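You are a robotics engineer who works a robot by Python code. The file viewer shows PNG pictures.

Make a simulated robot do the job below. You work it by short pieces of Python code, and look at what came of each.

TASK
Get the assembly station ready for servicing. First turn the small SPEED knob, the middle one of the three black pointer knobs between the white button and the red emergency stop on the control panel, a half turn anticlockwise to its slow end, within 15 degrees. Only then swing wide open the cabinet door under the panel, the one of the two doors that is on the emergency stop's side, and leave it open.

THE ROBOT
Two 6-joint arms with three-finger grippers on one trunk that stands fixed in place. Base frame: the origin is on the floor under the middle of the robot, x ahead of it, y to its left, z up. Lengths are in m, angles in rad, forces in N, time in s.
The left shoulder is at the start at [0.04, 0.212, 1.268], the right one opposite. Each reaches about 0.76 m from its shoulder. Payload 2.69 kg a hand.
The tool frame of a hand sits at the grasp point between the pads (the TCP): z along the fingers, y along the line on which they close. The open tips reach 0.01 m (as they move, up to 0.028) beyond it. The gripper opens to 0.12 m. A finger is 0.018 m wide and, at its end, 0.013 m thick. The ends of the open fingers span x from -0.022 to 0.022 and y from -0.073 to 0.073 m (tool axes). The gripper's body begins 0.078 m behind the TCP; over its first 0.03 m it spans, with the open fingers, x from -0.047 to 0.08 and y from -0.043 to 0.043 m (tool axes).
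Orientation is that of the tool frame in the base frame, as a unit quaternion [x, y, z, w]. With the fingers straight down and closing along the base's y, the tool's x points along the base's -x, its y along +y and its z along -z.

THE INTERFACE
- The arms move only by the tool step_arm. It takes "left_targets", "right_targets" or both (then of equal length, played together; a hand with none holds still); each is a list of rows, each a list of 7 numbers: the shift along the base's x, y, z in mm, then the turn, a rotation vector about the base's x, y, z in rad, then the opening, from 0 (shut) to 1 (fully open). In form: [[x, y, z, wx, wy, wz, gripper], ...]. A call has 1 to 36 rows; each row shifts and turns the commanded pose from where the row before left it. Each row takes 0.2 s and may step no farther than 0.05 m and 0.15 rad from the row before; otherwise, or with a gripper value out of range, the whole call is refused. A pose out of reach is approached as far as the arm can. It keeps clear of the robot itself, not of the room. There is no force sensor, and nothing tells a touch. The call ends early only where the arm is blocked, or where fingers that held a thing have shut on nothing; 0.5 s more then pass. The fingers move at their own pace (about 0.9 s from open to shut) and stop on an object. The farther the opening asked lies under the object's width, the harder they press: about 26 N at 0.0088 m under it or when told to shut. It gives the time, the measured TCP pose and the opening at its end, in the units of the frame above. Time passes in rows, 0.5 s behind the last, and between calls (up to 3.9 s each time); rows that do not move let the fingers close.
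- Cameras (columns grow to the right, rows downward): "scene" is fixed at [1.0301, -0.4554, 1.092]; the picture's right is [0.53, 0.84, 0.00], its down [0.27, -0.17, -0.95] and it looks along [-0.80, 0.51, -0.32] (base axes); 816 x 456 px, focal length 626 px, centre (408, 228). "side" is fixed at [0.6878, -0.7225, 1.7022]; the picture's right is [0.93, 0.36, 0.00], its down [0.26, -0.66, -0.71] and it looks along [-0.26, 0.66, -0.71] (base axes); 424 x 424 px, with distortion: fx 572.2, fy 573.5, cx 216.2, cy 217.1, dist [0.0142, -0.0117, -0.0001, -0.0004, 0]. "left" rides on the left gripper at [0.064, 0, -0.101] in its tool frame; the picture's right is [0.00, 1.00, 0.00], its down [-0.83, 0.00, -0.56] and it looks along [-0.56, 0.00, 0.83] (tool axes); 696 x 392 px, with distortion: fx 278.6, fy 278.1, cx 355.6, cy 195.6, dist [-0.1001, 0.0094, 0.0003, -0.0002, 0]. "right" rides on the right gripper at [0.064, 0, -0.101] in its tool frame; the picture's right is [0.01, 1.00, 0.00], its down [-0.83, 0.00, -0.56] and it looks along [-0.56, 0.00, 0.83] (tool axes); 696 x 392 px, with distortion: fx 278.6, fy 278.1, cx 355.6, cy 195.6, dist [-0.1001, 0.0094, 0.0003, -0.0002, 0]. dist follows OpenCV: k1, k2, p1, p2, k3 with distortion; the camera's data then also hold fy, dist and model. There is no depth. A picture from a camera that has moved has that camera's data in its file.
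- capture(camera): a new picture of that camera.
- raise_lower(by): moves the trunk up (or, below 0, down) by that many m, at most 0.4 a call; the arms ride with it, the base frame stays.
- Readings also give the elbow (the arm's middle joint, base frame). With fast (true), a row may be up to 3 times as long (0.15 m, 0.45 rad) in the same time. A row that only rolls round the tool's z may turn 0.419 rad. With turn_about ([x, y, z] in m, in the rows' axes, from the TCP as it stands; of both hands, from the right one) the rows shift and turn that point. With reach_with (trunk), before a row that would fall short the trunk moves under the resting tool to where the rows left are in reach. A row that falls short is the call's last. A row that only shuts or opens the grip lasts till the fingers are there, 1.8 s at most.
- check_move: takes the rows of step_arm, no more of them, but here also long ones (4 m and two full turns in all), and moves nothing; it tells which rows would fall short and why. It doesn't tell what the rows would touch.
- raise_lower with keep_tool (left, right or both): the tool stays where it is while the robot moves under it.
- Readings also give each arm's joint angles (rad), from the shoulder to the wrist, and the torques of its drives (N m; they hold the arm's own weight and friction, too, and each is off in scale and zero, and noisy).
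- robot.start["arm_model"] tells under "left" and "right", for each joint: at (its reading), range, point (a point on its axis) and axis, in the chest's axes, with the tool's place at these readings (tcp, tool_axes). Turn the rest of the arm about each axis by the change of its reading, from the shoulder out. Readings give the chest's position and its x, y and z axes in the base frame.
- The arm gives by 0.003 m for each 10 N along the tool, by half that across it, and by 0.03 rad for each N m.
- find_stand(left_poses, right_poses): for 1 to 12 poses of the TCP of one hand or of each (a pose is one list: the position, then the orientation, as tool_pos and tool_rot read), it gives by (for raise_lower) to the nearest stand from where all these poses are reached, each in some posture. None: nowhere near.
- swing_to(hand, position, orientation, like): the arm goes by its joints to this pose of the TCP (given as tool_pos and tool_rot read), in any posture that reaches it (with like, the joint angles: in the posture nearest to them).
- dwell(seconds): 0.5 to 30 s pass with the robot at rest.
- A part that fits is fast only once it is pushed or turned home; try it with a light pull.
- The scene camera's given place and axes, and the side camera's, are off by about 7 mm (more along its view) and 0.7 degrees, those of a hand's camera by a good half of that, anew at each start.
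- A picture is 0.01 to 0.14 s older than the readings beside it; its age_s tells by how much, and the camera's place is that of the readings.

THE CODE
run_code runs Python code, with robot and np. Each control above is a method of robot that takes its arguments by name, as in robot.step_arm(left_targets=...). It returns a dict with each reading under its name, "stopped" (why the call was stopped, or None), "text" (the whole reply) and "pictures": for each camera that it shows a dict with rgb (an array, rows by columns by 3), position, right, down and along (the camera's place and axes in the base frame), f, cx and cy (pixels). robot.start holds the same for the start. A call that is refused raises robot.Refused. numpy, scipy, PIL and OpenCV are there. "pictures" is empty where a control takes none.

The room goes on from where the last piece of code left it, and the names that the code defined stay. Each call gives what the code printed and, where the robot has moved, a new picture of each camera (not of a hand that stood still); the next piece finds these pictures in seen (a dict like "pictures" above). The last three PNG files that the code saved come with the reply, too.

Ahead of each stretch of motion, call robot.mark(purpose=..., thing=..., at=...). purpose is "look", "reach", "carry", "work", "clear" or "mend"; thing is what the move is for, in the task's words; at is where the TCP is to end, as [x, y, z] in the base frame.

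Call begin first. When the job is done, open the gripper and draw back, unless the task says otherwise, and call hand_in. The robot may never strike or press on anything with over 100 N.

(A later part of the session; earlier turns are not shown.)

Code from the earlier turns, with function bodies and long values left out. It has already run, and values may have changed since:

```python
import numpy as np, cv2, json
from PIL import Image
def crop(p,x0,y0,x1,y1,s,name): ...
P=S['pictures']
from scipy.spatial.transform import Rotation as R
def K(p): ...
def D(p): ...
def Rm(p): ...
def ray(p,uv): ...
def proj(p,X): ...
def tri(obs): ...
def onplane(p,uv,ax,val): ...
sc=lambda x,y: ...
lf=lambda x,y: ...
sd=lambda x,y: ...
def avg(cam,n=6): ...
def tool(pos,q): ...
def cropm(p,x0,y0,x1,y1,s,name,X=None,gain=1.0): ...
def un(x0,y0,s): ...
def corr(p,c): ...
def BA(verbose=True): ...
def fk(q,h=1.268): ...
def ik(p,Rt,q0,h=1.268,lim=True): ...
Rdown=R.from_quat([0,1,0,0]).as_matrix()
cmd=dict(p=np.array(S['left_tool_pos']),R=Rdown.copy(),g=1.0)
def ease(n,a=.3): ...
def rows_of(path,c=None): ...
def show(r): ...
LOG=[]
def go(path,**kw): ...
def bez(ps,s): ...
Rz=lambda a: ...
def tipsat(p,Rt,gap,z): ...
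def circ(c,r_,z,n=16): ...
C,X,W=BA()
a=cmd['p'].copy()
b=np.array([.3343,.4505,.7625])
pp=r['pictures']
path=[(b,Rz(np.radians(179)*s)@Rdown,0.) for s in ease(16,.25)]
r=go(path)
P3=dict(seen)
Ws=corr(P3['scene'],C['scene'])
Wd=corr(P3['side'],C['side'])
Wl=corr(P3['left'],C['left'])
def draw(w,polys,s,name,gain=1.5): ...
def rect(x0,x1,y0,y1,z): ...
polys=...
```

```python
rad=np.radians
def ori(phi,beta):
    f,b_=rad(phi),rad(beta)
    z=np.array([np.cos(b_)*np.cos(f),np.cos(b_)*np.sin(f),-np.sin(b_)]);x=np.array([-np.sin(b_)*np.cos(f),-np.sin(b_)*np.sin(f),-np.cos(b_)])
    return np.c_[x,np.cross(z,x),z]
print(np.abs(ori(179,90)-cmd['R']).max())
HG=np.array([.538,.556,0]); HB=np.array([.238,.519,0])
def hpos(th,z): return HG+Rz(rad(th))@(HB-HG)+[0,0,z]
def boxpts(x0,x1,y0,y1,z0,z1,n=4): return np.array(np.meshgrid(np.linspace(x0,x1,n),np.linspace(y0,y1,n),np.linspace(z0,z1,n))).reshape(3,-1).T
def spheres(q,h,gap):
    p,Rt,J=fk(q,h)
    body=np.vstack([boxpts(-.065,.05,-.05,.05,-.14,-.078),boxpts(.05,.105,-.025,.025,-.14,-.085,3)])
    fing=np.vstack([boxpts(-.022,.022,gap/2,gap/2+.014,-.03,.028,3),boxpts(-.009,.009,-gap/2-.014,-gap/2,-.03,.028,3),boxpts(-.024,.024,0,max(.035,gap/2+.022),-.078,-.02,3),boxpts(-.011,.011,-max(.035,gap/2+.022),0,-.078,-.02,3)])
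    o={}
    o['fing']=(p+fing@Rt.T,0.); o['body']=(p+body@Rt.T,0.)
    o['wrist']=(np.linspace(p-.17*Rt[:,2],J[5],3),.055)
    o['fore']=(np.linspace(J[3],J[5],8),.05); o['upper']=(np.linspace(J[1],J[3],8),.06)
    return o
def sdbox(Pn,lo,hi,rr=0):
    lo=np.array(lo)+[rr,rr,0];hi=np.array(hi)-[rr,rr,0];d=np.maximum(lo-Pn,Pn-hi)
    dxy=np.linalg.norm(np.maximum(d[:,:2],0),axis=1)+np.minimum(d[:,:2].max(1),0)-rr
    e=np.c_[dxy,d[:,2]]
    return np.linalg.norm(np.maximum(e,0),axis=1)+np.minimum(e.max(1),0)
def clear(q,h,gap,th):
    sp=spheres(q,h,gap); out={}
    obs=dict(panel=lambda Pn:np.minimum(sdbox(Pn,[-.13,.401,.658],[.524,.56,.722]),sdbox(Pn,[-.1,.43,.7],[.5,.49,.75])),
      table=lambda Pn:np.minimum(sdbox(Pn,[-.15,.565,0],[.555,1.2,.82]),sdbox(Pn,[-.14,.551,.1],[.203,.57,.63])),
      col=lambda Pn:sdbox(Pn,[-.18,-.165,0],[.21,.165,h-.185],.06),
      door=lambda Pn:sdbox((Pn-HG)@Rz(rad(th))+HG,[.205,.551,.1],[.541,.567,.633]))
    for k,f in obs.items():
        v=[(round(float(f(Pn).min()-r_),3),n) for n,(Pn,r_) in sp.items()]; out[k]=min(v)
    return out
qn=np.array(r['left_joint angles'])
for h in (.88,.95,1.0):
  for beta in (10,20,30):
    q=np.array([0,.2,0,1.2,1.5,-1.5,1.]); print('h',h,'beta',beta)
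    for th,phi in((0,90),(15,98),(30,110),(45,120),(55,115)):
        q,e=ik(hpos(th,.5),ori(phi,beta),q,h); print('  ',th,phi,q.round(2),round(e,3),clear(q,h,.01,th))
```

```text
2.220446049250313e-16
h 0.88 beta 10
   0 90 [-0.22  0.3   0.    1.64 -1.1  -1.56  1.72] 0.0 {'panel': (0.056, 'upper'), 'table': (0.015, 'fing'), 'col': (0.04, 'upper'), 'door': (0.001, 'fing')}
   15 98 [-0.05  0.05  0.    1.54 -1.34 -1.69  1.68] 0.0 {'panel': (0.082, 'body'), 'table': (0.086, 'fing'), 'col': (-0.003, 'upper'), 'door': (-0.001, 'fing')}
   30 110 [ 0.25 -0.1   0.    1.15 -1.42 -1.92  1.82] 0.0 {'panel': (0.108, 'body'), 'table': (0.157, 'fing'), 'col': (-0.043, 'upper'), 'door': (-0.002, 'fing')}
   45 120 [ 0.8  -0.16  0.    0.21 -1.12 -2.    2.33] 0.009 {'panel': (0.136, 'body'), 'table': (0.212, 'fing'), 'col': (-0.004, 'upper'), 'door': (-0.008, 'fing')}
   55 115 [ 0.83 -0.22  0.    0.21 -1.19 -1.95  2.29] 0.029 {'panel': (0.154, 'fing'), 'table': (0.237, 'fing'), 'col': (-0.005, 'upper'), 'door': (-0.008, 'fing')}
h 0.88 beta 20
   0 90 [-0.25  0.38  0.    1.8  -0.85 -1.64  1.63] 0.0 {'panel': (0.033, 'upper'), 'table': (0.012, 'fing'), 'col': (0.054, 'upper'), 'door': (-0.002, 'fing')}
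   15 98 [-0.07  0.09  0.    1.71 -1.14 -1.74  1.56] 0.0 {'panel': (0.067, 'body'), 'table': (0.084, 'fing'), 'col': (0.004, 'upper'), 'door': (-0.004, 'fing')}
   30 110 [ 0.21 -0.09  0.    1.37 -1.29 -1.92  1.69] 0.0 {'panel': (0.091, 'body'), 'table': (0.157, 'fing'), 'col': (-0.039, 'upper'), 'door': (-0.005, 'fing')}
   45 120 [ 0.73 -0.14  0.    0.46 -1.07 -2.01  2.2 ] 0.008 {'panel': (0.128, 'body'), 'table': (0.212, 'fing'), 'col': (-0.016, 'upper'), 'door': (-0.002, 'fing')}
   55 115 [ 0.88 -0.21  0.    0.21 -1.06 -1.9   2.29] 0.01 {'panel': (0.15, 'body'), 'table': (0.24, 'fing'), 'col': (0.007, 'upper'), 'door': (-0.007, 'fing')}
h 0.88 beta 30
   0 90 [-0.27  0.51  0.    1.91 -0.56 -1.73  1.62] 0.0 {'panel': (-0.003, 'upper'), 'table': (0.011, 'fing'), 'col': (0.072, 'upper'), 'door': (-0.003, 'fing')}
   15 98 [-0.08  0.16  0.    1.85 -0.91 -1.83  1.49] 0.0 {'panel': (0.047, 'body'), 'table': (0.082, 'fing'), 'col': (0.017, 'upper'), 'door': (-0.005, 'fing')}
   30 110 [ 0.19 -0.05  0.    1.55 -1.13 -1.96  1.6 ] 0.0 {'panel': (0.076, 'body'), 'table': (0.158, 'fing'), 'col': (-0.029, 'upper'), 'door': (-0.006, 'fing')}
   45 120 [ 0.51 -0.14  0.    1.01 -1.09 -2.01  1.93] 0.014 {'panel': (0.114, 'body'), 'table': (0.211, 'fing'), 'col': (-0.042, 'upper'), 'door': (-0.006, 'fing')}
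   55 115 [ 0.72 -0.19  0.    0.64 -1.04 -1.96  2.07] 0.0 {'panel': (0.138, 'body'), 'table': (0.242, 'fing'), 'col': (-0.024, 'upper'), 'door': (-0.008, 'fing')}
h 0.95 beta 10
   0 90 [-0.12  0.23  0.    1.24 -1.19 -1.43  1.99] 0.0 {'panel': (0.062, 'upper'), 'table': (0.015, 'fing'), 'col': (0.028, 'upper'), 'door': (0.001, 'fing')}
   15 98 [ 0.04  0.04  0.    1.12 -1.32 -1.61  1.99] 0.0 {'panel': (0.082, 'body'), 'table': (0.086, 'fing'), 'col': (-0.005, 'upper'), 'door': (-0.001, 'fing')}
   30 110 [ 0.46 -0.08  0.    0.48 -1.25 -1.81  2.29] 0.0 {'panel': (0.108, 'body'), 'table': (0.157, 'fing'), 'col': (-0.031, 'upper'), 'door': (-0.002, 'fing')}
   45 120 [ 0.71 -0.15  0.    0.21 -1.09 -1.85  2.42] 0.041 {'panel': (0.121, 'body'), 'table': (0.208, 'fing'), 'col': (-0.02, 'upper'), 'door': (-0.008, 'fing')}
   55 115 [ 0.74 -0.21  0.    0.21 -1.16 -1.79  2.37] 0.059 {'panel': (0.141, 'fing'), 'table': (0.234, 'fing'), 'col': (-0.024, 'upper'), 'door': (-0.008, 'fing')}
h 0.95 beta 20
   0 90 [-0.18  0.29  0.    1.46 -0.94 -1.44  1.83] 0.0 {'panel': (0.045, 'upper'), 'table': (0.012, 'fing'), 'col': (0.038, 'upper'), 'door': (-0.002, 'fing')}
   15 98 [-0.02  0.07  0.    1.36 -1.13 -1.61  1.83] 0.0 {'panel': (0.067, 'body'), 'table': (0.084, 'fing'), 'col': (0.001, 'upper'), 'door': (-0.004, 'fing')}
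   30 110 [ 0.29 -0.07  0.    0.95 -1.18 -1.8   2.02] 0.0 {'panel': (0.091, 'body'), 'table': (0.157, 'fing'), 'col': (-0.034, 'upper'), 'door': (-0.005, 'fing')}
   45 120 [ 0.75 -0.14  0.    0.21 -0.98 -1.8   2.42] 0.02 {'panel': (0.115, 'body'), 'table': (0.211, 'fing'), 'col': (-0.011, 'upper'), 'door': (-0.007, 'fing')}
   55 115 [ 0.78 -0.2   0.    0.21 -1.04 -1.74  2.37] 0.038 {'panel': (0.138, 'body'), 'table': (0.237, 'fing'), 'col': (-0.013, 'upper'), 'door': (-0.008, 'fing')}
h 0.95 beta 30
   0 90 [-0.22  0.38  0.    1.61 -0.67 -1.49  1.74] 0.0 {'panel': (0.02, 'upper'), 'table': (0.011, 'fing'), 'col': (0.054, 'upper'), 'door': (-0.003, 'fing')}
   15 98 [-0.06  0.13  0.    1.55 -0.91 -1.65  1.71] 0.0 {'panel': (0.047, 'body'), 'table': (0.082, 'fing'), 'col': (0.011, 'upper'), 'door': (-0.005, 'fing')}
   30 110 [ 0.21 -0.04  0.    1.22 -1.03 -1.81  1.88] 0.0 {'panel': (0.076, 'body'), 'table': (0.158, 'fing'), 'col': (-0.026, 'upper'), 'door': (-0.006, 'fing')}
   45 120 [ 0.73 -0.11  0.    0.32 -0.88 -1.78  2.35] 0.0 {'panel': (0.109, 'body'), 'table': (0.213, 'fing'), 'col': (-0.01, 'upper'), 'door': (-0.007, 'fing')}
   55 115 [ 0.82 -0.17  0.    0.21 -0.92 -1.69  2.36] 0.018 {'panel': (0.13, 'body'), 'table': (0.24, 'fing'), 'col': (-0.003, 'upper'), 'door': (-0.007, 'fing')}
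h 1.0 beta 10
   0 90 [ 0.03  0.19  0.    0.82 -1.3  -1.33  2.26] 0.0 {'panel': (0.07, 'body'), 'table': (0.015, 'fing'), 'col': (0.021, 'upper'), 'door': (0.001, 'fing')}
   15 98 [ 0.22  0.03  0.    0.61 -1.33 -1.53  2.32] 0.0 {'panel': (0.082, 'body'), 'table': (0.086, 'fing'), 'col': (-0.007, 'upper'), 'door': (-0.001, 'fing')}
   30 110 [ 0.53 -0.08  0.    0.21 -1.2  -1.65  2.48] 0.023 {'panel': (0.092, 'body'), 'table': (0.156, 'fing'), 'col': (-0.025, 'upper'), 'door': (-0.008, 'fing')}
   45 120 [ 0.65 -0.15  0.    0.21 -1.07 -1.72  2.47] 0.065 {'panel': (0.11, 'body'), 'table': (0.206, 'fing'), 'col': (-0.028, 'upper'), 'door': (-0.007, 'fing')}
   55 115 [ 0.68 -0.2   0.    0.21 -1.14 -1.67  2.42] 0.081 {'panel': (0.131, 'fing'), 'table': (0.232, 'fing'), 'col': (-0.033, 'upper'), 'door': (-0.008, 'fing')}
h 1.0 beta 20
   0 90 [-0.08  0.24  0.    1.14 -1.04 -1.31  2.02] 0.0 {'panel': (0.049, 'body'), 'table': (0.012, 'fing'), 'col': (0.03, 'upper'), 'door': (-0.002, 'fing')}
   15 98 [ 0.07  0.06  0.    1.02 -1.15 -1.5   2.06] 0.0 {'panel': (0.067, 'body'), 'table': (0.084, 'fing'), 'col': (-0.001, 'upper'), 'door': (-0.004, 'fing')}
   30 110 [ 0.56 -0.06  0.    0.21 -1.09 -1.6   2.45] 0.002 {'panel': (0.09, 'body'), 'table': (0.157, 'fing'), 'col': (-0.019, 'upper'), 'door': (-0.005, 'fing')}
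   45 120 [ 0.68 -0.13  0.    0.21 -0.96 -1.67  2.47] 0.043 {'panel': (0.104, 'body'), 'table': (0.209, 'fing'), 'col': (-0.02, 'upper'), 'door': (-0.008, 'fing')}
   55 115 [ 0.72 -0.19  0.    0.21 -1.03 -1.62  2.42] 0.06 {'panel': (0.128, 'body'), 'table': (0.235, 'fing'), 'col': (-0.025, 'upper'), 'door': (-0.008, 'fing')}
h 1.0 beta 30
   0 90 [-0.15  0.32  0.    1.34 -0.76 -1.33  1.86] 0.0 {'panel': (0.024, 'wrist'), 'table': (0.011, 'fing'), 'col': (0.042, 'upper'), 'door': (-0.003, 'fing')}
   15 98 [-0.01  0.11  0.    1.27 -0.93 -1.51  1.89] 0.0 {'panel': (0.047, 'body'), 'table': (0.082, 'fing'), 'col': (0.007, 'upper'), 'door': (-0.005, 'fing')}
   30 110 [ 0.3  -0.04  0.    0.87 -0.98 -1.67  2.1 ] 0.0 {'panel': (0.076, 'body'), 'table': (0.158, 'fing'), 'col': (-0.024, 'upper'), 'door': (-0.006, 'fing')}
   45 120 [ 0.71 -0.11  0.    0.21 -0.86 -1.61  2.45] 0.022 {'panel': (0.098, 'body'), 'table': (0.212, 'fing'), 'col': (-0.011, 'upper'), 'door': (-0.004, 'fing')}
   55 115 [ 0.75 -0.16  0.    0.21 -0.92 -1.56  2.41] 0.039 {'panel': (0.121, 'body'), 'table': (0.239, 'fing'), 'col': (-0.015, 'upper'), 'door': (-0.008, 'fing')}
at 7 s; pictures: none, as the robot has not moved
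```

```python
def pose(p,Rt): return [float(v) for v in [*p,*R.from_matrix(Rt).as_quat()]]
for beta in (20,30):
  for th,phi in((0,90),(15,100),(30,110),(30,120),(40,120),(45,120),(55,115),(65,110)):
    o=robot.find_stand(left_poses=[pose(hpos(th,.52),ori(phi,beta))]); print(beta,th,phi,o['text'])
print(o.keys())
for uv in [(402,300),(385,255),(240,212),(250,465),(130,522),(20,505)]: print(onplane(Wd,un(0,0,3)(*uv),2,1.085))
```

```text
20 0 90 by: -0.3
20 15 100 by: -0.3
20 30 110 by: None
20 30 120 by: None
20 40 120 by: None
20 45 120 by: None
20 55 115 by: None
20 65 110 by: None
30 0 90 by: -0.3
30 15 100 by: -0.3
30 30 110 by: None
30 30 120 by: None
30 40 120 by: None
30 45 120 by: None
30 55 115 by: None
30 65 110 by: None
dict_keys(['stopped', 'text', 'by', 'pictures'])
[0.1976 0.0992 1.085 ]
[0.1628 0.1426 1.085 ]
[0.0456 0.1541 1.085 ]
[ 0.1941 -0.0834  1.085 ]
[ 0.1587 -0.1512  1.085 ]
[ 0.094  -0.1613  1.085 ]
at 7 s; pictures: scene, side
```

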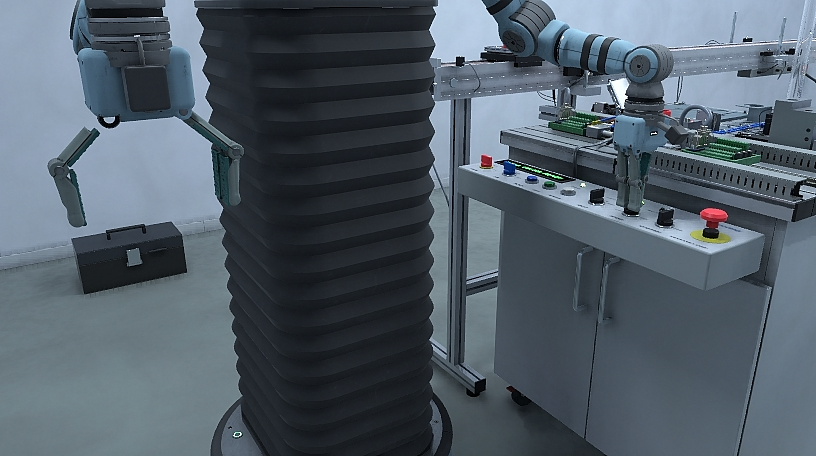

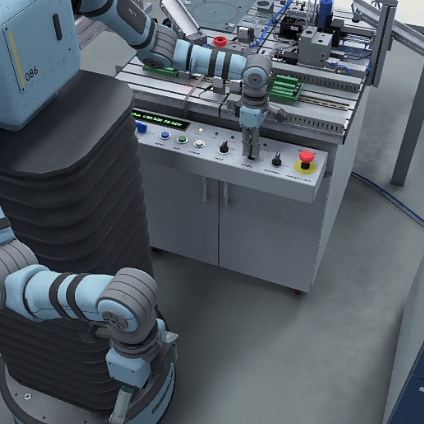

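```python
import time
t0=time.time()
phis=(90,105,120,135,150,165)
for th in (0,15,25,35,45,60,75):
    print('th',th)
    for beta in (20,30,40,50,60):
        s=''
        for phi in phis:
            best=None
            for h in (.88,.93,.98,1.03):
                q,e=ik(hpos(th,.52),ori(phi,beta),[.2,.1,0,1.2,-.9,-1.6,1.8],h)
                if e<.001:
                    c=clear(q,h,.01,th); sc_=min(c['col'][0]+.015,c['panel'][0])
                    if best is None or sc_>best[0]: best=(sc_,h,c['col'][0],c['panel'][0])
            s+=' | %3d: '%phi+('      ---       ' if best is None else '%.2f c%4d p%4d'%(best[1],best[2]*1000,best[3]*1000))
        print('  b',beta,s)
print(time.time()-t0)
```

```text
th 0
  b 20  |  90: 0.93 c  47 p  29 | 105: 0.88 c  53 p  29 | 120: 0.93 c  45 p  27 | 135: 0.93 c  54 p   9 | 150:       ---        | 165:       ---       
  b 30  |  90: 0.98 c  51 p   6 | 105: 0.88 c  69 p   3 | 120: 0.93 c  58 p  -6 | 135: 0.98 c  56 p -22 | 150: 0.93 c  75 p -46 | 165:       ---       
  b 40  |  90: 0.98 c  69 p -24 | 105: 0.93 c  75 p -26 | 120: 0.93 c  73 p -38 | 135: 0.98 c  67 p -54 | 150: 0.98 c  76 p -68 | 165: 0.93 c  93 p -77
  b 50  |  90: 0.98 c  87 p -48 | 105: 0.98 c  80 p -52 | 120: 0.93 c  90 p -64 | 135: 0.98 c  79 p -73 | 150: 0.98 c  84 p -86 | 165: 0.98 c  91 p -86
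  b 60  |  90: 0.88 c 131 p -75 | 105: 0.88 c 124 p -79 | 120: 0.88 c 119 p -86 | 135: 0.93 c 105 p -86 | 150: 0.93 c 105 p -86 | 165: 0.98 c  98 p -86
th 15
  b 20  |  90: 0.88 c   6 p  51 | 105: 0.88 c   7 p  45 | 120: 0.93 c  13 p  38 | 135:       ---        | 150: 0.93 c  55 p  29 | 165:       ---       
  b 30  |  90: 0.88 c  20 p  34 | 105: 0.88 c  20 p  26 | 120: 0.98 c  18 p  16 | 135: 0.98 c  30 p  12 | 150: 0.98 c  55 p   4 | 165: 0.93 c  75 p -28
  b 40  |  90: 0.88 c  43 p  14 | 105: 0.93 c  31 p   9 | 120: 0.98 c  29 p  -2 | 135: 0.98 c  38 p  -2 | 150: 0.98 c  50 p -20 | 165: 0.98 c  68 p -53
  b 50  |  90: 0.93 c  59 p  -1 | 105: 0.93 c  54 p -11 | 120: 0.98 c  46 p -11 | 135: 0.98 c  51 p -19 | 150: 1.03 c  53 p -40 | 165: 1.03 c  66 p -64
  b 60  |  90: 0.98 c  70 p -16 | 105: 0.98 c  66 p -16 | 120: 0.98 c  66 p -23 | 135: 0.98 c  68 p -37 | 150: 0.98 c  73 p -54 | 165: 1.03 c  71 p -71
th 25
  b 20  |  90: 1.03 c -28 p  76 | 105: 1.03 c -22 p  65 | 120: 0.93 c -11 p  56 | 135:       ---        | 150:       ---        | 165:       ---       
  b 30  |  90: 1.03 c -18 p  59 | 105: 1.03 c -13 p  50 | 120: 0.98 c  -4 p  42 | 135: 0.98 c   9 p  30 | 150:       ---        | 165:       ---       
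  b 40  |  90: 0.88 c   2 p  45 | 105: 0.93 c   2 p  35 | 120: 0.98 c   7 p  26 | 135: 0.98 c  18 p  13 | 150:       ---        | 165: 0.98 c  59 p  -9
  b 50  |  90: 0.93 c  20 p  28 | 105: 0.93 c  20 p  19 | 120: 0.98 c  21 p   6 | 135: 1.03 c  26 p  -2 | 150: 1.03 c  37 p -11 | 165: 1.03 c  53 p -21
  b 60  |  90: 0.93 c  47 p   9 | 105: 0.98 c  36 p   2 | 120: 0.98 c  38 p  -8 | 135: 1.03 c  37 p -16 | 150: 1.03 c  45 p -16 | 165: 1.03 c  54 p -28
th 35
  b 20  |  90: 1.03 c -52 p 111 | 105: 0.98 c -49 p  98 | 120: 0.93 c -31 p  83 | 135:       ---        | 150:       ---        | 165:       ---       
  b 30  |  90: 1.03 c -46 p  93 | 105: 1.03 c -38 p  81 | 120: 0.98 c -24 p  68 | 135:       ---        | 150: 0.93 c  40 p  45 | 165:       ---       
  b 40  |  90: 1.03 c -34 p  76 | 105: 1.03 c -28 p  64 | 120: 1.03 c -15 p  54 | 135: 0.98 c  -2 p  44 | 150: 0.98 c  26 p  31 | 165:       ---       
  b 50  |  90: 0.88 c -13 p  60 | 105: 0.93 c -10 p  50 | 120: 0.98 c  -2 p  40 | 135: 0.98 c   8 p  30 | 150: 1.03 c  23 p  18 | 165:       ---       
  b 60  |  90: 0.93 c  12 p  45 | 105: 0.98 c  10 p  34 | 120: 0.98 c  15 p  25 | 135: 1.03 c  19 p  15 | 150: 1.03 c  28 p   6 | 165: 1.03 c  38 p   2
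th 45
  b 20  |  90: 0.98 c -77 p 136 | 105: 0.93 c -63 p 130 | 120:       ---        | 135:       ---        | 150:       ---        | 165:       ---       
  b 30  |  90: 1.03 c -64 p 126 | 105: 0.98 c -53 p 113 | 120: 0.93 c -33 p  98 | 135:       ---        | 150:       ---        | 165:       ---       
  b 40  |  90: 1.03 c -56 p 108 | 105: 1.03 c -41 p  96 | 120: 0.98 c -27 p  83 | 135:       ---        | 150: 0.93 c  35 p  62 | 165:       ---       
  b 50  |  90: 1.03 c -40 p  91 | 105: 1.03 c -33 p  80 | 120: 1.03 c -19 p  69 | 135: 1.03 c  19 p  60 | 150: 0.98 c  19 p  51 | 165:       ---       
  b 60  |  90: 0.98 c -17 p  76 | 105: 0.93 c -14 p  66 | 120: 0.98 c  -7 p  56 | 135: 0.98 c   1 p  47 | 150: 1.03 c  15 p  42 | 165: 0.98 c  27 p  36
th 60
  b 20  |  90: 0.93 c -64 p 155 | 105: 0.88 c   7 p 156 | 120:       ---        | 135:       ---        | 150:       ---        | 165:       ---       
  b 30  |  90: 0.98 c -50 p 159 | 105: 0.88 c -43 p 150 | 120:       ---        | 135:       ---        | 150:       ---        | 165:       ---       
  b 40  |  90: 0.98 c -63 p 146 | 105: 0.93 c -42 p 133 | 120: 0.88 c   0 p 120 | 135:       ---        | 150:       ---        | 165:       ---       
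  b 50  |  90: 1.03 c -46 p 129 | 105: 0.98 c -33 p 117 | 120: 0.93 c -10 p 105 | 135:       ---        | 150:       ---        | 165:       ---       
  b 60  |  90: 1.03 c -36 p 113 | 105: 1.03 c -20 p 101 | 120: 0.98 c  -9 p  92 | 135: 0.98 c  24 p  85 | 150: 0.93 c  33 p  79 | 165: 0.93 c  71 p  76
th 75
  b 20  |  90:       ---        | 105:       ---        | 120:       ---        | 135:       ---        | 150:       ---        | 165:       ---       
  b 30  |  90:       ---        | 105:       ---        | 120:       ---        | 135:       ---        | 150:       ---        | 165:       ---       
  b 40  |  90: 0.88 c -11 p 167 | 105:       ---        | 120:       ---        | 135:       ---        | 150:       ---        | 165:       ---       
  b 50  |  90: 0.93 c  -5 p 149 | 105:       ---        | 120:       ---        | 135:       ---        | 150:       ---        | 165:       ---       
  b 60  |  90: 0.98 c  18 p 133 | 105: 0.93 c  53 p 122 | 120:       ---        | 135:       ---        | 150:       ---        | 165:       ---       
12.274170875549316
at 7 s; pictures: none, as the robot has not moved
```

```python
DZ=.34; h2=1.268-DZ; ZG=.505
def tcp_for(pt,phi,beta,along): Rt=ori(phi,beta); return np.array(pt)-along*Rt[:,2],Rt
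def dpt(th,a,bb,z=ZG): return HG+Rz(rad(th))@np.array([-a,bb,0])+[0,0,z]   # a: from hinge along door, bb: inward
plan=[('lift',np.array([.3343,.4505,.80]),ori(179,90),1.268,0),
      ('mid',np.array([.30,.39,.83]),ori(130,80),1.268,0),
      ('pre',np.array([.235,.335,.83]),ori(82,62),1.268,0),
      ('low',np.array([.235,.335,.83-DZ]),ori(82,62),h2,0),
      ('mid',np.array([.232,.40,.495]),ori(82,40),h2,0),
      ('pregrasp',*tcp_for(hpos(0,ZG),82,15,.06),h2,0),
      ('grasp',*tcp_for(hpos(0,ZG),82,15,.011),h2,0),
      ('p10',*tcp_for(hpos(10,ZG),74,15,.011),h2,10),
      ('p20',*tcp_for(hpos(20,ZG),55,15,.011),h2,20),
      ('back',*tcp_for(hpos(20,ZG),46,15,.045),h2,20),
      ('edge',*tcp_for(dpt(20,.36,-.02),42,15,.027),h2,20),
      ('edge2',*tcp_for(dpt(20,.35,.03),40,15,.027),h2,20),
      ('in',*tcp_for(dpt(20,.295,.042),36,15,.027),h2,20)]
for th,phi in((30,30),(45,22),(60,13),(75,6),(90,2),(100,0)): plan.append(('push%d'%th,*tcp_for(dpt(th,.29,.026),phi,15,.022),h2,th))
q=qn.copy()
for n,p,Rt,h,th in plan:
    q,e=ik(p,Rt,q,h); print(n,p.round(3),q.round(2),round(e,3),clear(q,h,.01,th),fk(q,h)[2][3].round(2))
test=[(p+[0,0,1.268-h],Rt,.3) for n,p,Rt,h,th in plan if n!='low']
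print(robot.check_move(left_targets=rows_of(test))['text'])
```

```text
lift [0.334 0.45  0.8  ] [ 0.15  0.69  0.    1.34  0.68 -1.54  2.98] 0.0 {'panel': (0.022, 'fing'), 'table': (0.079, 'fing'), 'col': (0.096, 'upper'), 'door': (0.161, 'fing')} [0.1  0.4  1.05]
mid [0.3  0.39 0.83] [ 0.07  0.55  0.    1.73  0.43 -1.9   2.32] 0.0 {'panel': (0.057, 'fing'), 'table': (0.143, 'body'), 'col': (0.078, 'upper'), 'door': (0.22, 'fing')} [0.09 0.37 1.02]
pre [0.235 0.335 0.83 ] [-0.29  0.11  0.    2.16 -0.39 -1.8   1.36] 0.0 {'panel': (0.089, 'fing'), 'table': (0.195, 'fing'), 'col': (0.009, 'upper'), 'door': (0.257, 'fing')} [-0.02  0.24  0.98]
low [0.235 0.335 0.49 ] [-0.29  0.11  0.    2.16 -0.39 -1.8   1.36] 0.0 {'panel': (0.066, 'body'), 'table': (0.182, 'fing'), 'col': (0.009, 'upper'), 'door': (0.181, 'fing')} [-0.02  0.24  0.64]
mid [0.232 0.4   0.495] [-0.34  0.09  0.    2.   -0.78 -1.55  1.44] 0.0 {'panel': (0.057, 'body'), 'table': (0.114, 'fing'), 'col': (0.007, 'upper'), 'door': (0.113, 'fing')} [-0.03  0.24  0.64]
pregrasp [0.23  0.462 0.521] [-0.34  0.14  0.    1.74 -1.2  -1.42  1.71] 0.0 {'panel': (0.05, 'body'), 'table': (0.056, 'fing'), 'col': (0.014, 'upper'), 'door': (0.054, 'fing')} [-0.03  0.25  0.65]
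grasp [0.237 0.508 0.508] [-0.3   0.28  0.    1.62 -1.07 -1.39  1.79] 0.0 {'panel': (0.048, 'upper'), 'table': (0.021, 'fing'), 'col': (0.037, 'upper'), 'door': (0.007, 'fing')} [-0.02  0.29  0.65]
p10 [0.246 0.457 0.508] [-0.37  0.14  0.    1.7  -1.23 -1.26  1.74] 0.0 {'panel': (0.062, 'body'), 'table': (0.066, 'fing'), 'col': (0.015, 'upper'), 'door': (0.004, 'fing')} [-0.04  0.25  0.65]
p20 [0.263 0.41  0.508] [-0.52  0.09  0.    1.79 -1.38 -0.94  1.75] 0.0 {'panel': (0.067, 'body'), 'table': (0.117, 'fing'), 'col': (0.005, 'upper'), 'door': (0.004, 'fing')} [-0.08  0.24  0.66]
back [0.239 0.387 0.517] [-0.68  0.09  0.    1.89 -1.48 -0.8   1.82] 0.0 {'panel': (0.062, 'body'), 'table': (0.135, 'fing'), 'col': (0.007, 'upper'), 'door': (0.02, 'fing')} [-0.12  0.24  0.68]
edge [0.187 0.397 0.512] [-0.86  0.17  0.    1.88 -1.63 -0.78  2.1 ] 0.0 {'panel': (0.061, 'body'), 'table': (0.118, 'fing'), 'col': (0.03, 'upper'), 'door': (0.024, 'fing')} [-0.16  0.26  0.72]
edge2 [0.179 0.448 0.512] [-0.9   0.39  0.    1.82 -1.55 -0.82  2.25] 0.0 {'panel': (0.024, 'upper'), 'table': (0.068, 'fing'), 'col': (0.074, 'upper'), 'door': (0.008, 'fing')} [-0.16  0.32  0.74]
in [0.225 0.479 0.512] [-0.8   0.54  0.    1.75 -1.44 -0.76  2.25] 0.0 {'panel': (-0.019, 'upper'), 'table': (0.051, 'fing'), 'col': (0.09, 'upper'), 'door': (-0.002, 'fing')} [-0.12  0.36  0.73]
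push30 [0.255 0.423 0.511] [-0.74  0.4   0.    1.8  -1.52 -0.63  2.11] 0.0 {'panel': (0.014, 'upper'), 'table': (0.107, 'fing'), 'col': (0.068, 'upper'), 'door': (-0.004, 'fing')} [-0.12  0.33  0.71]
push45 [0.295 0.361 0.511] [-0.66  0.27  0.    1.83 -1.58 -0.46  1.97] 0.0 {'panel': (0.05, 'upper'), 'table': (0.166, 'body'), 'col': (0.043, 'upper'), 'door': (-0.006, 'fing')} [-0.11  0.29  0.69]
push60 [0.35  0.313 0.511] [-0.52  0.2   0.    1.79 -1.5  -0.26  1.75] 0.0 {'panel': (0.071, 'upper'), 'table': (0.215, 'body'), 'col': (0.027, 'upper'), 'door': (-0.004, 'fing')} [-0.08  0.27  0.66]
push75 [0.417 0.28  0.511] [-0.31  0.16  0.    1.68 -0.98 -0.13  1.16] 0.0 {'panel': (0.084, 'upper'), 'table': (0.234, 'upper'), 'col': (0.017, 'upper'), 'door': (0.001, 'fing')} [-0.02  0.26  0.64]
push90 [0.491 0.265 0.511] [-0.07  0.13  0.    1.46 -0.09 -0.09  0.23] 0.0 {'panel': (0.092, 'upper'), 'table': (0.24, 'upper'), 'col': (0.012, 'upper'), 'door': (0.004, 'fing')} [0.05 0.25 0.64]
push100 [0.542 0.266 0.511] [ 0.11  0.14  0.    1.25  0.76 -0.07 -0.63] 0.0 {'panel': (0.09, 'upper'), 'table': (0.239, 'upper'), 'col': (0.013, 'upper'), 'door': (0.0, 'fing')} [0.1  0.25 0.64]
every row is in reach
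at 7 s; pictures: scene, side
```

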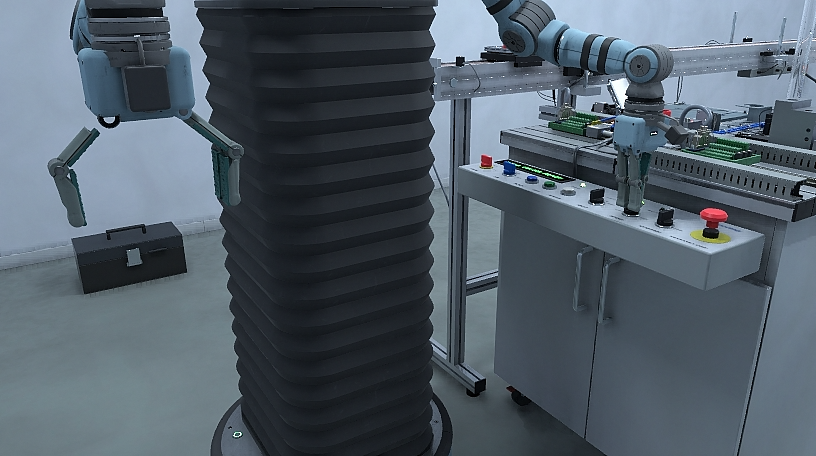

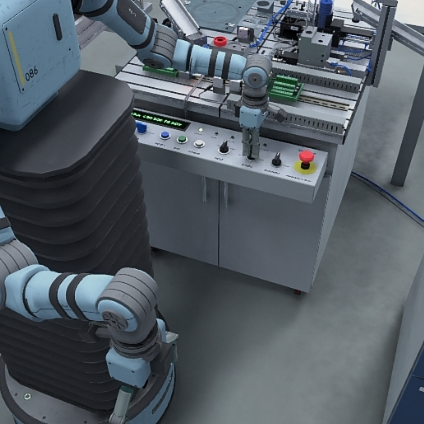

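```python
DZ=.305; h2=1.268-DZ
plan=[('lift',np.array([.3343,.4505,.785]),ori(179,90),1.268,0),
      ('mid',np.array([.30,.40,.81]),ori(130,80),1.268,0),
      ('pre',np.array([.235,.345,.80]),ori(82,62),1.268,0),
      ('half',np.array([.235,.345,.80-.1]),ori(82,62),1.168,0),
      ('half',np.array([.235,.345,.80-.2]),ori(82,62),1.068,0),
      ('low',np.array([.235,.345,.80-DZ]),ori(82,62),h2,0),
      ('mid',np.array([.232,.41,.50]),ori(82,40),h2,0),
      ('pregrasp',*tcp_for(hpos(0,ZG),82,15,.06),h2,0),
      ('grasp',*tcp_for(hpos(0,ZG),82,15,.011),h2,0),
      ('p10',*tcp_for(hpos(10,ZG),74,15,.011),h2,10),
      ('p20',*tcp_for(hpos(20,ZG),57,15,.011),h2,20),
      ('back',*tcp_for(hpos(20,ZG),50,22,.045),h2,20),
      ('edge',*tcp_for(dpt(20,.36,-.02),50,25,.027),h2,20),
      ('edge2',*tcp_for(dpt(20,.36,.02),52,25,.027),h2,20),
      ('in',*tcp_for(dpt(20,.315,.052),54,25,.027),h2,20)]
for th,phi,beta,a_ in((30,44,28,.305),(45,30,35,.295),(60,20,40,.29),(75,12,40,.29),(90,6,40,.29),(100,4,40,.29)): plan.append(('push%d'%th,*tcp_for(dpt(th,a_,.03),phi,beta,.022),h2,th))
q=qn.copy()
for n,p,Rt,h,th in plan:
    q,e=ik(p,Rt,q,h); print(n,p.round(3),q.round(2),round(e,3),clear(q,h,.01,th),fk(q,h)[2][3].round(2))
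test=[(p+[0,0,1.268-h],Rt,.3) for n,p,Rt,h,th in plan if n not in('low','half')]
print(robot.check_move(left_targets=rows_of(test))['text'])
```

```text
lift [0.334 0.45  0.785] [ 0.16  0.66  0.    1.28  0.65 -1.5   2.95] 0.0 {'panel': (0.007, 'fing'), 'table': (0.077, 'body'), 'col': (0.093, 'upper'), 'door': (0.148, 'fing')} [0.1  0.39 1.04]
mid [0.3  0.4  0.81] [ 0.07  0.55  0.    1.64  0.42 -1.81  2.28] 0.0 {'panel': (0.035, 'fing'), 'table': (0.122, 'body'), 'col': (0.077, 'upper'), 'door': (0.198, 'fing')} [0.08 0.36 1.02]
pre [0.235 0.345 0.8  ] [-0.3   0.15  0.    2.04 -0.35 -1.68  1.43] 0.0 {'panel': (0.061, 'fing'), 'table': (0.185, 'fing'), 'col': (0.015, 'upper'), 'door': (0.229, 'fing')} [-0.02  0.25  0.98]
half [0.235 0.345 0.7  ] [-0.3   0.15  0.    2.04 -0.35 -1.68  1.43] 0.0 {'panel': (0.021, 'fing'), 'table': (0.181, 'fing'), 'col': (0.015, 'upper'), 'door': (0.179, 'fing')} [-0.02  0.25  0.88]
half [0.235 0.345 0.6  ] [-0.3   0.15  0.    2.04 -0.35 -1.68  1.43] 0.0 {'panel': (0.028, 'body'), 'table': (0.172, 'fing'), 'col': (0.015, 'upper'), 'door': (0.171, 'fing')} [-0.02  0.25  0.78]
low [0.235 0.345 0.495] [-0.3   0.15  0.    2.04 -0.35 -1.68  1.43] 0.0 {'panel': (0.055, 'body'), 'table': (0.172, 'fing'), 'col': (0.015, 'upper'), 'door': (0.171, 'fing')} [-0.02  0.25  0.68]
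mid [0.232 0.41  0.5  ] [-0.33  0.12  0.    1.86 -0.76 -1.46  1.54] 0.0 {'panel': (0.046, 'body'), 'table': (0.104, 'fing'), 'col': (0.011, 'upper'), 'door': (0.103, 'fing')} [-0.03  0.25  0.68]
pregrasp [0.23  0.462 0.521] [-0.3   0.12  0.    1.56 -1.24 -1.36  1.84] 0.0 {'panel': (0.05, 'body'), 'table': (0.056, 'fing'), 'col': (0.01, 'upper'), 'door': (0.054, 'fing')} [-0.02  0.25  0.68]
grasp [0.237 0.508 0.508] [-0.25  0.24  0.    1.43 -1.13 -1.31  1.91] 0.0 {'panel': (0.051, 'body'), 'table': (0.021, 'fing'), 'col': (0.03, 'upper'), 'door': (0.007, 'fing')} [-0.    0.28  0.68]
p10 [0.246 0.457 0.508] [-0.32  0.12  0.    1.51 -1.3  -1.21  1.88] 0.0 {'panel': (0.062, 'body'), 'table': (0.066, 'fing'), 'col': (0.011, 'upper'), 'door': (0.004, 'fing')} [-0.02  0.25  0.68]
p20 [0.263 0.41  0.508] [-0.44  0.06  0.    1.6  -1.48 -0.95  1.9 ] 0.0 {'panel': (0.068, 'body'), 'table': (0.117, 'fing'), 'col': (-0.0, 'upper'), 'door': (0.004, 'fing')} [-0.06  0.23  0.69]
back [0.242 0.387 0.522] [-0.62  0.07  0.    1.86 -1.28 -0.84  1.68] 0.0 {'panel': (0.05, 'body'), 'table': (0.134, 'fing'), 'col': (0.002, 'upper'), 'door': (0.019, 'fing')} [-0.11  0.23  0.71]
edge [0.191 0.395 0.516] [-0.77  0.13  0.    1.91 -1.26 -0.83  1.77] 0.0 {'panel': (0.046, 'body'), 'table': (0.117, 'fing'), 'col': (0.017, 'upper'), 'door': (0.021, 'fing')} [-0.14  0.25  0.73]
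edge2 [0.178 0.432 0.516] [-0.8   0.26  0.    1.89 -1.18 -0.89  1.86] 0.0 {'panel': (0.029, 'body'), 'table': (0.08, 'fing'), 'col': (0.045, 'upper'), 'door': (0.013, 'fing')} [-0.14  0.29  0.75]
in [0.21  0.477 0.516] [-0.69  0.41  0.    1.82 -1.   -0.94  1.84] 0.0 {'panel': (0.014, 'upper'), 'table': (0.036, 'fing'), 'col': (0.067, 'upper'), 'door': (-0.006, 'fing')} [-0.11  0.33  0.74]
push30 [0.245 0.416 0.515] [-0.66  0.29  0.    1.9  -0.97 -0.8   1.58] 0.0 {'panel': (0.024, 'body'), 'table': (0.111, 'fing'), 'col': (0.046, 'upper'), 'door': (-0.005, 'fing')} [-0.11  0.3   0.72]
push45 [0.293 0.36  0.518] [-0.59  0.26  0.    2.   -0.6  -0.72  1.08] 0.0 {'panel': (0.034, 'body'), 'table': (0.167, 'body'), 'col': (0.04, 'upper'), 'door': (-0.002, 'fing')} [-0.09  0.29  0.71]
push60 [0.351 0.314 0.519] [-0.4   0.2   0.    1.98 -0.27 -0.8   0.62] 0.0 {'panel': (0.058, 'body'), 'table': (0.21, 'body'), 'col': (0.025, 'upper'), 'door': (-0.002, 'fing')} [-0.05  0.27  0.69]
push75 [0.417 0.28  0.519] [-0.19  0.13  0.    1.83 -0.13 -0.8   0.34] 0.0 {'panel': (0.083, 'body'), 'table': (0.24, 'body'), 'col': (0.011, 'upper'), 'door': (0.001, 'fing')} [0.01 0.25 0.67]
push90 [0.491 0.264 0.519] [ 0.05  0.11  0.    1.58 -0.01 -0.77  0.15] 0.0 {'panel': (0.093, 'body'), 'table': (0.25, 'upper'), 'col': (0.008, 'upper'), 'door': (0.001, 'fing')} [0.08 0.24 0.67]
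push100 [0.542 0.264 0.519] [ 0.23  0.11  0.    1.34  0.05 -0.71  0.07] 0.0 {'panel': (0.091, 'body'), 'table': (0.252, 'body'), 'col': (0.01, 'upper'), 'door': (-0.002, 'fing')} [0.13 0.24 0.69]
every row is in reach
at 7 s; pictures: scene, side
```

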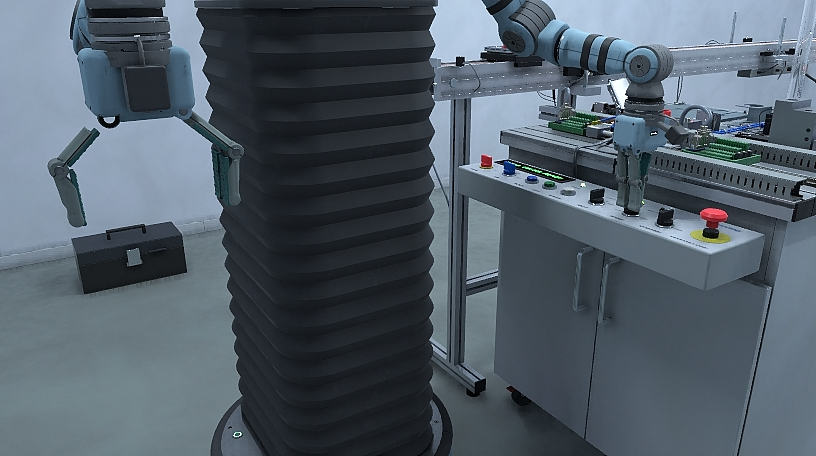

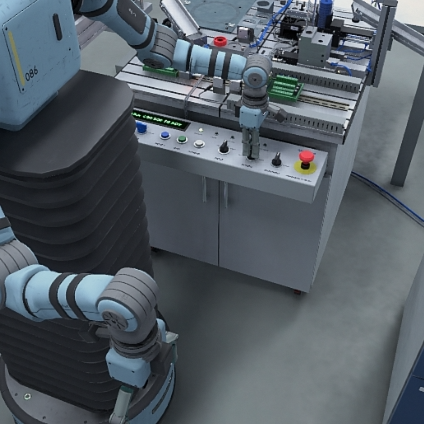

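```python
a=cmd['p'].copy()
up=a+[0,0,.03]
path1=[(a,cmd['R'],.3)]+[(a+(up-a)*s,cmd['R'],.3) for s in (.2,.55,1.)]
end=np.array([.235,.335,.80])
path2=[(bez([up,up+[-.005,-.03,.04],[.27,.37,.82],end],s),ori(179+(82-179)*s,90+(64-90)*s**1.5),.3) for s in ease(16,.15)]
q=qn.copy()
for p,Rt,g in path1+path2:
    q,e=ik(p,Rt,q); c=clear(q,1.268,.036,0); print(p.round(3),q.round(2),round(e,4),c['panel'],c['table'])
print(np.linalg.norm(np.array(rows_of(path1+path2))[:,3:6],axis=1).max())
t=robot.check_move(left_targets=rows_of(path1+path2))['text'];print(t)
if t.startswith('every'):
    robot.mark(purpose='clear',thing='SPEED knob',at=end.tolist())
    r=go(path1+path2)
```

```text
[0.334 0.45  0.762] [ 0.18  0.62  0.    1.18  0.62 -1.43  2.9 ] 0.0 (-0.016, 'fing') (0.067, 'body')
[0.334 0.45  0.768] [ 0.18  0.63  0.    1.21  0.62 -1.45  2.91] 0.0 (-0.01, 'fing') (0.069, 'body')
[0.334 0.45  0.779] [ 0.17  0.65  0.    1.25  0.64 -1.48  2.93] 0.0 (0.001, 'fing') (0.073, 'body')
[0.334 0.45  0.792] [ 0.16  0.68  0.    1.31  0.67 -1.52  2.96] 0.0 (0.014, 'fing') (0.074, 'fing')
[0.334 0.449 0.794] [ 0.15  0.68  0.    1.32  0.67 -1.53  2.94] 0.0 (0.016, 'fing') (0.076, 'fing')
[0.333 0.445 0.799] [ 0.14  0.68  0.    1.36  0.67 -1.56  2.89] 0.0 (0.021, 'fing') (0.079, 'fing')
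[0.33  0.437 0.806] [ 0.13  0.68  0.    1.41  0.66 -1.6   2.8 ] 0.0 (0.028, 'fing') (0.086, 'fing')
[0.325 0.43  0.811] [ 0.12  0.67  0.    1.47  0.64 -1.65  2.71] 0.0 (0.033, 'fing') (0.095, 'fing')
[0.319 0.421 0.815] [ 0.11  0.65  0.    1.52  0.62 -1.7   2.62] 0.0 (0.036, 'fing') (0.105, 'body')
[0.312 0.412 0.817] [ 0.09  0.63  0.    1.58  0.58 -1.75  2.52] 0.0 (0.039, 'fing') (0.113, 'body')
[0.304 0.404 0.819] [ 0.07  0.6   0.    1.64  0.52 -1.79  2.42] 0.0 (0.04, 'fing') (0.122, 'body')
[0.296 0.394 0.819] [ 0.04  0.57  0.    1.7   0.46 -1.84  2.32] 0.0 (0.043, 'fing') (0.131, 'body')
[0.287 0.385 0.818] [ 0.01  0.52  0.    1.76  0.37 -1.87  2.21] 0.0 (0.045, 'fing') (0.142, 'body')
[0.277 0.376 0.816] [-0.02  0.47  0.    1.83  0.27 -1.9   2.09] 0.0 (0.049, 'fing') (0.154, 'body')
[0.268 0.367 0.814] [-0.07  0.41  0.    1.89  0.15 -1.91  1.95] 0.0 (0.054, 'fing') (0.167, 'body')
[0.259 0.358 0.811] [-0.12  0.34  0.    1.94  0.03 -1.89  1.81] 0.0 (0.061, 'fing') (0.181, 'fing')
[0.25  0.349 0.807] [-0.17  0.27  0.    1.99 -0.11 -1.85  1.67] 0.0 (0.065, 'fing') (0.187, 'fing')
[0.242 0.341 0.804] [-0.24  0.19  0.    2.03 -0.23 -1.78  1.53] 0.0 (0.067, 'fing') (0.191, 'fing')
[0.237 0.337 0.801] [-0.28  0.15  0.    2.05 -0.31 -1.72  1.45] 0.0 (0.068, 'fing') (0.193, 'fing')
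[0.235 0.335 0.8  ] [-0.29  0.13  0.    2.05 -0.33 -1.7   1.42] 0.0 (0.068, 'fing') (0.194, 'fing')
0.13258217196994718
every row is in reach
stopped None t 12.2
  left_tool_pos [0.2345, 0.334, 0.8016]
  left_tool_rot [-0.64, 0.735, 0.147, 0.168]
  left_finger_gap 0.0363
  left_joint angles [-0.295, 0.136, 0.0, 2.061, -0.321, -1.71, 1.421]
  left_joint torques [2.38, 1.5, -0.42, 5.57, -0.66, 0.14, -0.07]
  left_elbow [-0.0195, 0.2515, 0.9807]
  chest position [-0.0005, -0.0005, 1.2676]
at 12 s; pictures: scene, left, side
```

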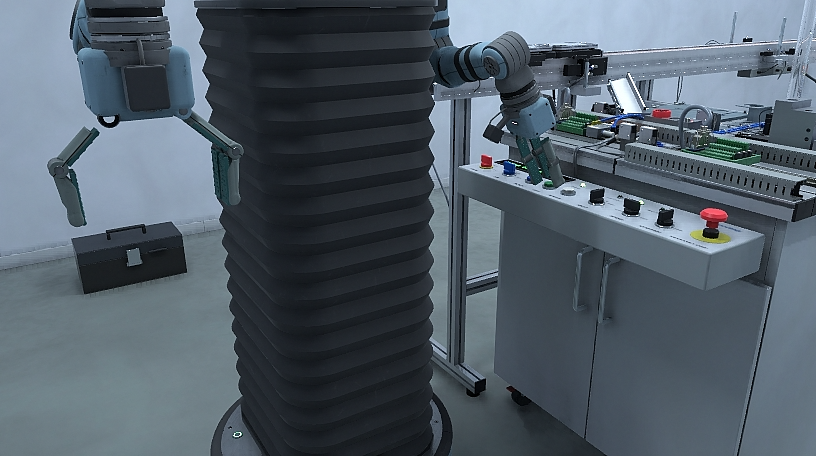

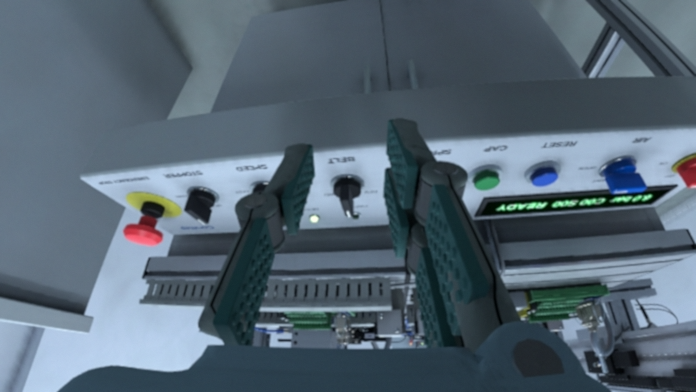

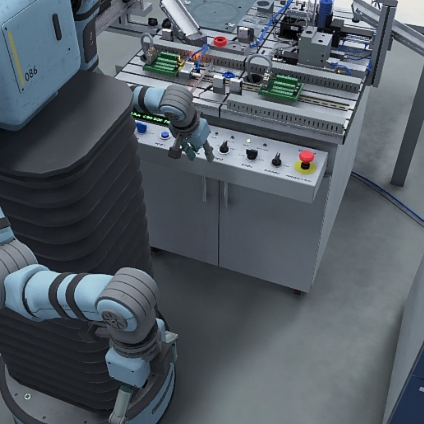

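```python
P4=dict(seen)
a=np.vstack([cropm(x['scene'],580,175,690,235,9,None,None,2) for x in (P,P4)]);Image.fromarray(a).save('a.png')
a=np.vstack([cropm(x['side'],212,135,292,172,13,None,None,1.6) for x in (P,P4)]);Image.fromarray(a).save('b.png')
cropm(corr(P4['left'],C['left']),330,20,450,110,8,'c.png',np.array([[.238,.519,z] for z in(.437,.47,.5)]+[[.165,.52,.437],[.204,.551,.3],[.204,.551,.45]]),1.8);
```

```text
at 12 s; pictures: a.png, b.png, c.png
```

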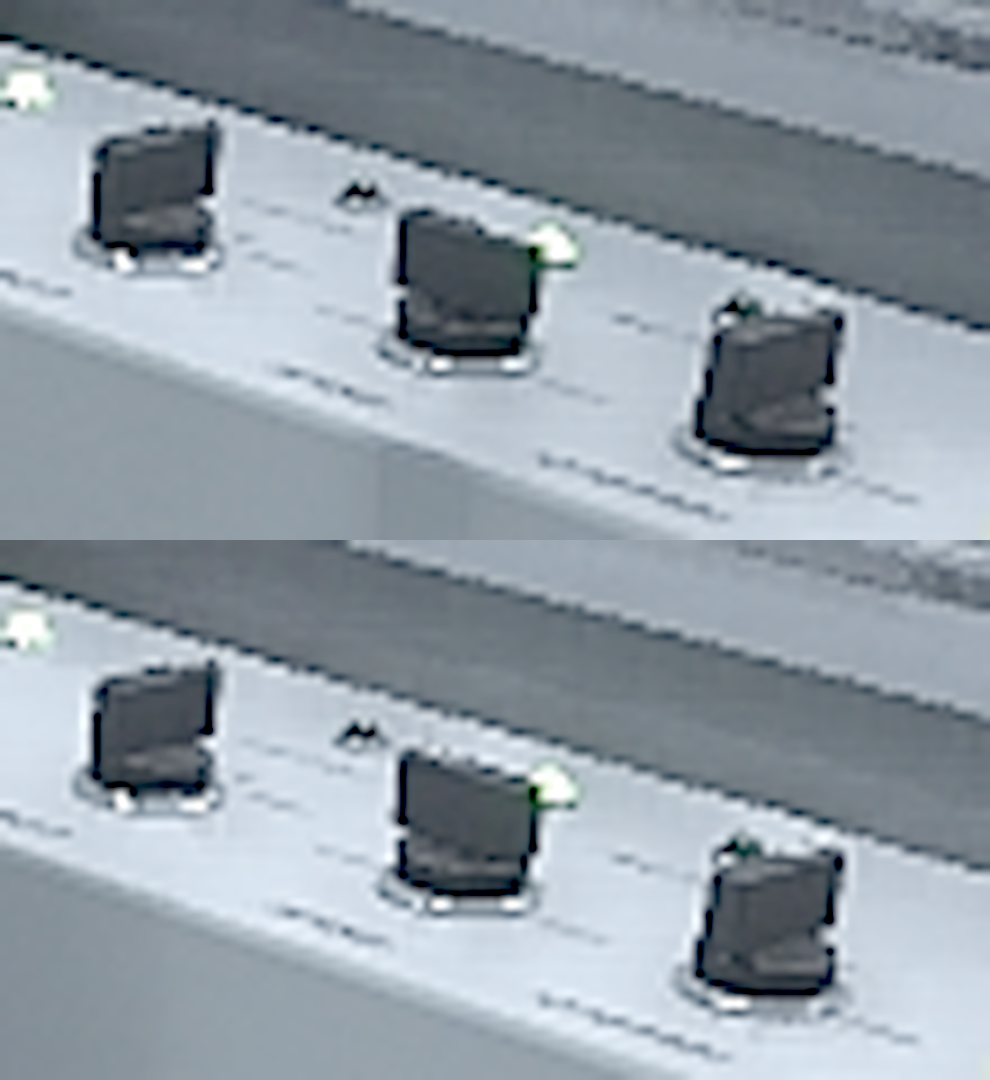

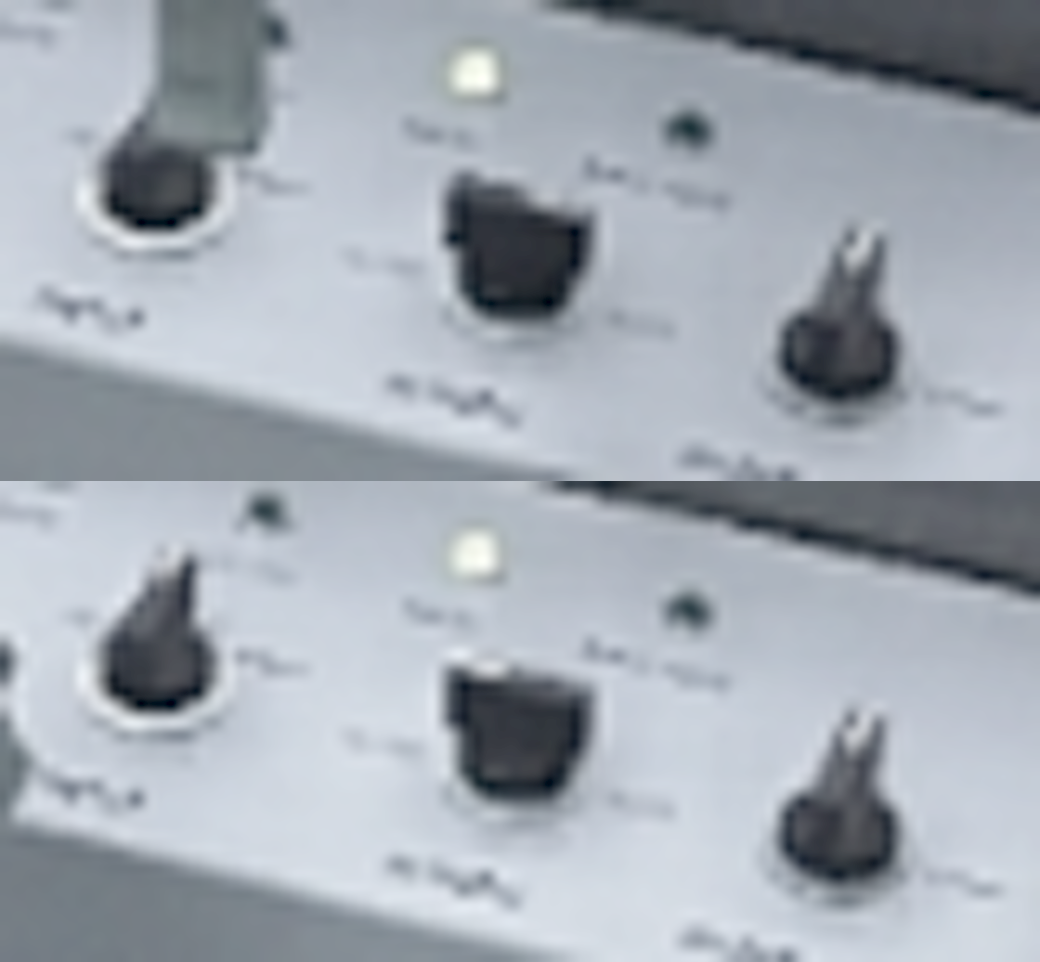

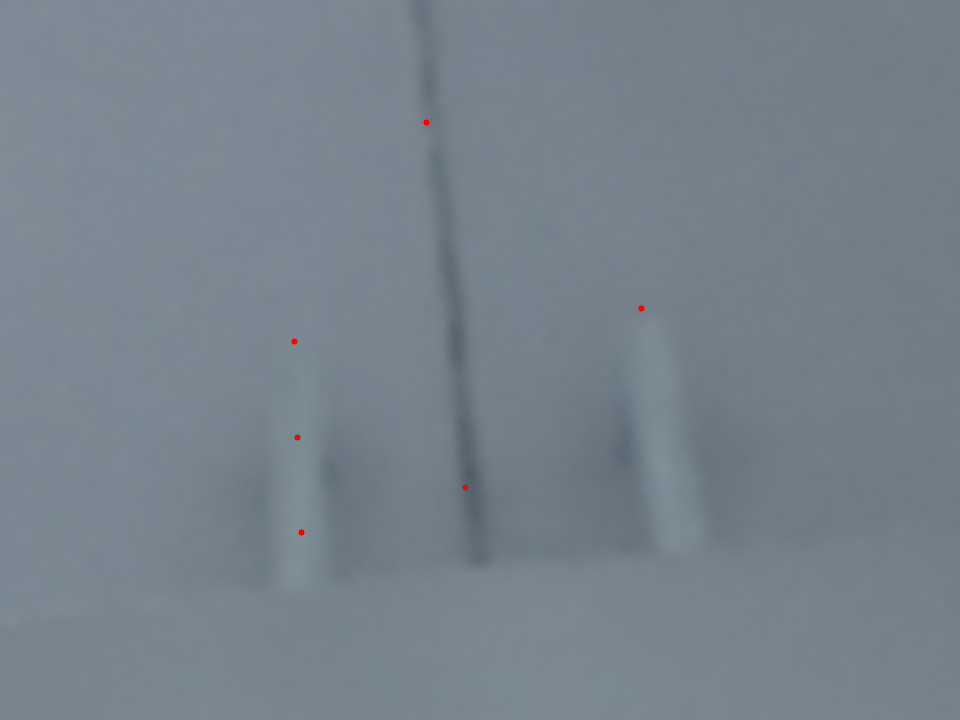

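```python
robot.mark(purpose='reach',thing="handle of the cabinet door on the emergency stop's side",at=[.237,.508,.508])
r=robot.raise_lower(by=-DZ); show(r); LOG.append(r)
cmd['p']=cmd['p']-[0,0,DZ]
print(r['right_tool_pos'])
```

```text
stopped None t 16.3
  left_tool_pos [0.2356, 0.3343, 0.4973]
  left_tool_rot [-0.64, 0.735, 0.147, 0.169]
  left_finger_gap 0.0363
  left_joint angles [-0.295, 0.134, 0.0, 2.066, -0.323, -1.714, 1.419]
  left_joint torques [3.33, 2.1, -0.37, 5.08, -0.62, 0.16, 0.0]
  left_elbow [-0.0185, 0.2499, 0.6763]
  chest position [-0.0002, 0.0, 0.9614]
[0.4285, -0.3539, 0.6056]
at 16 s; pictures: scene, right, left, side
```

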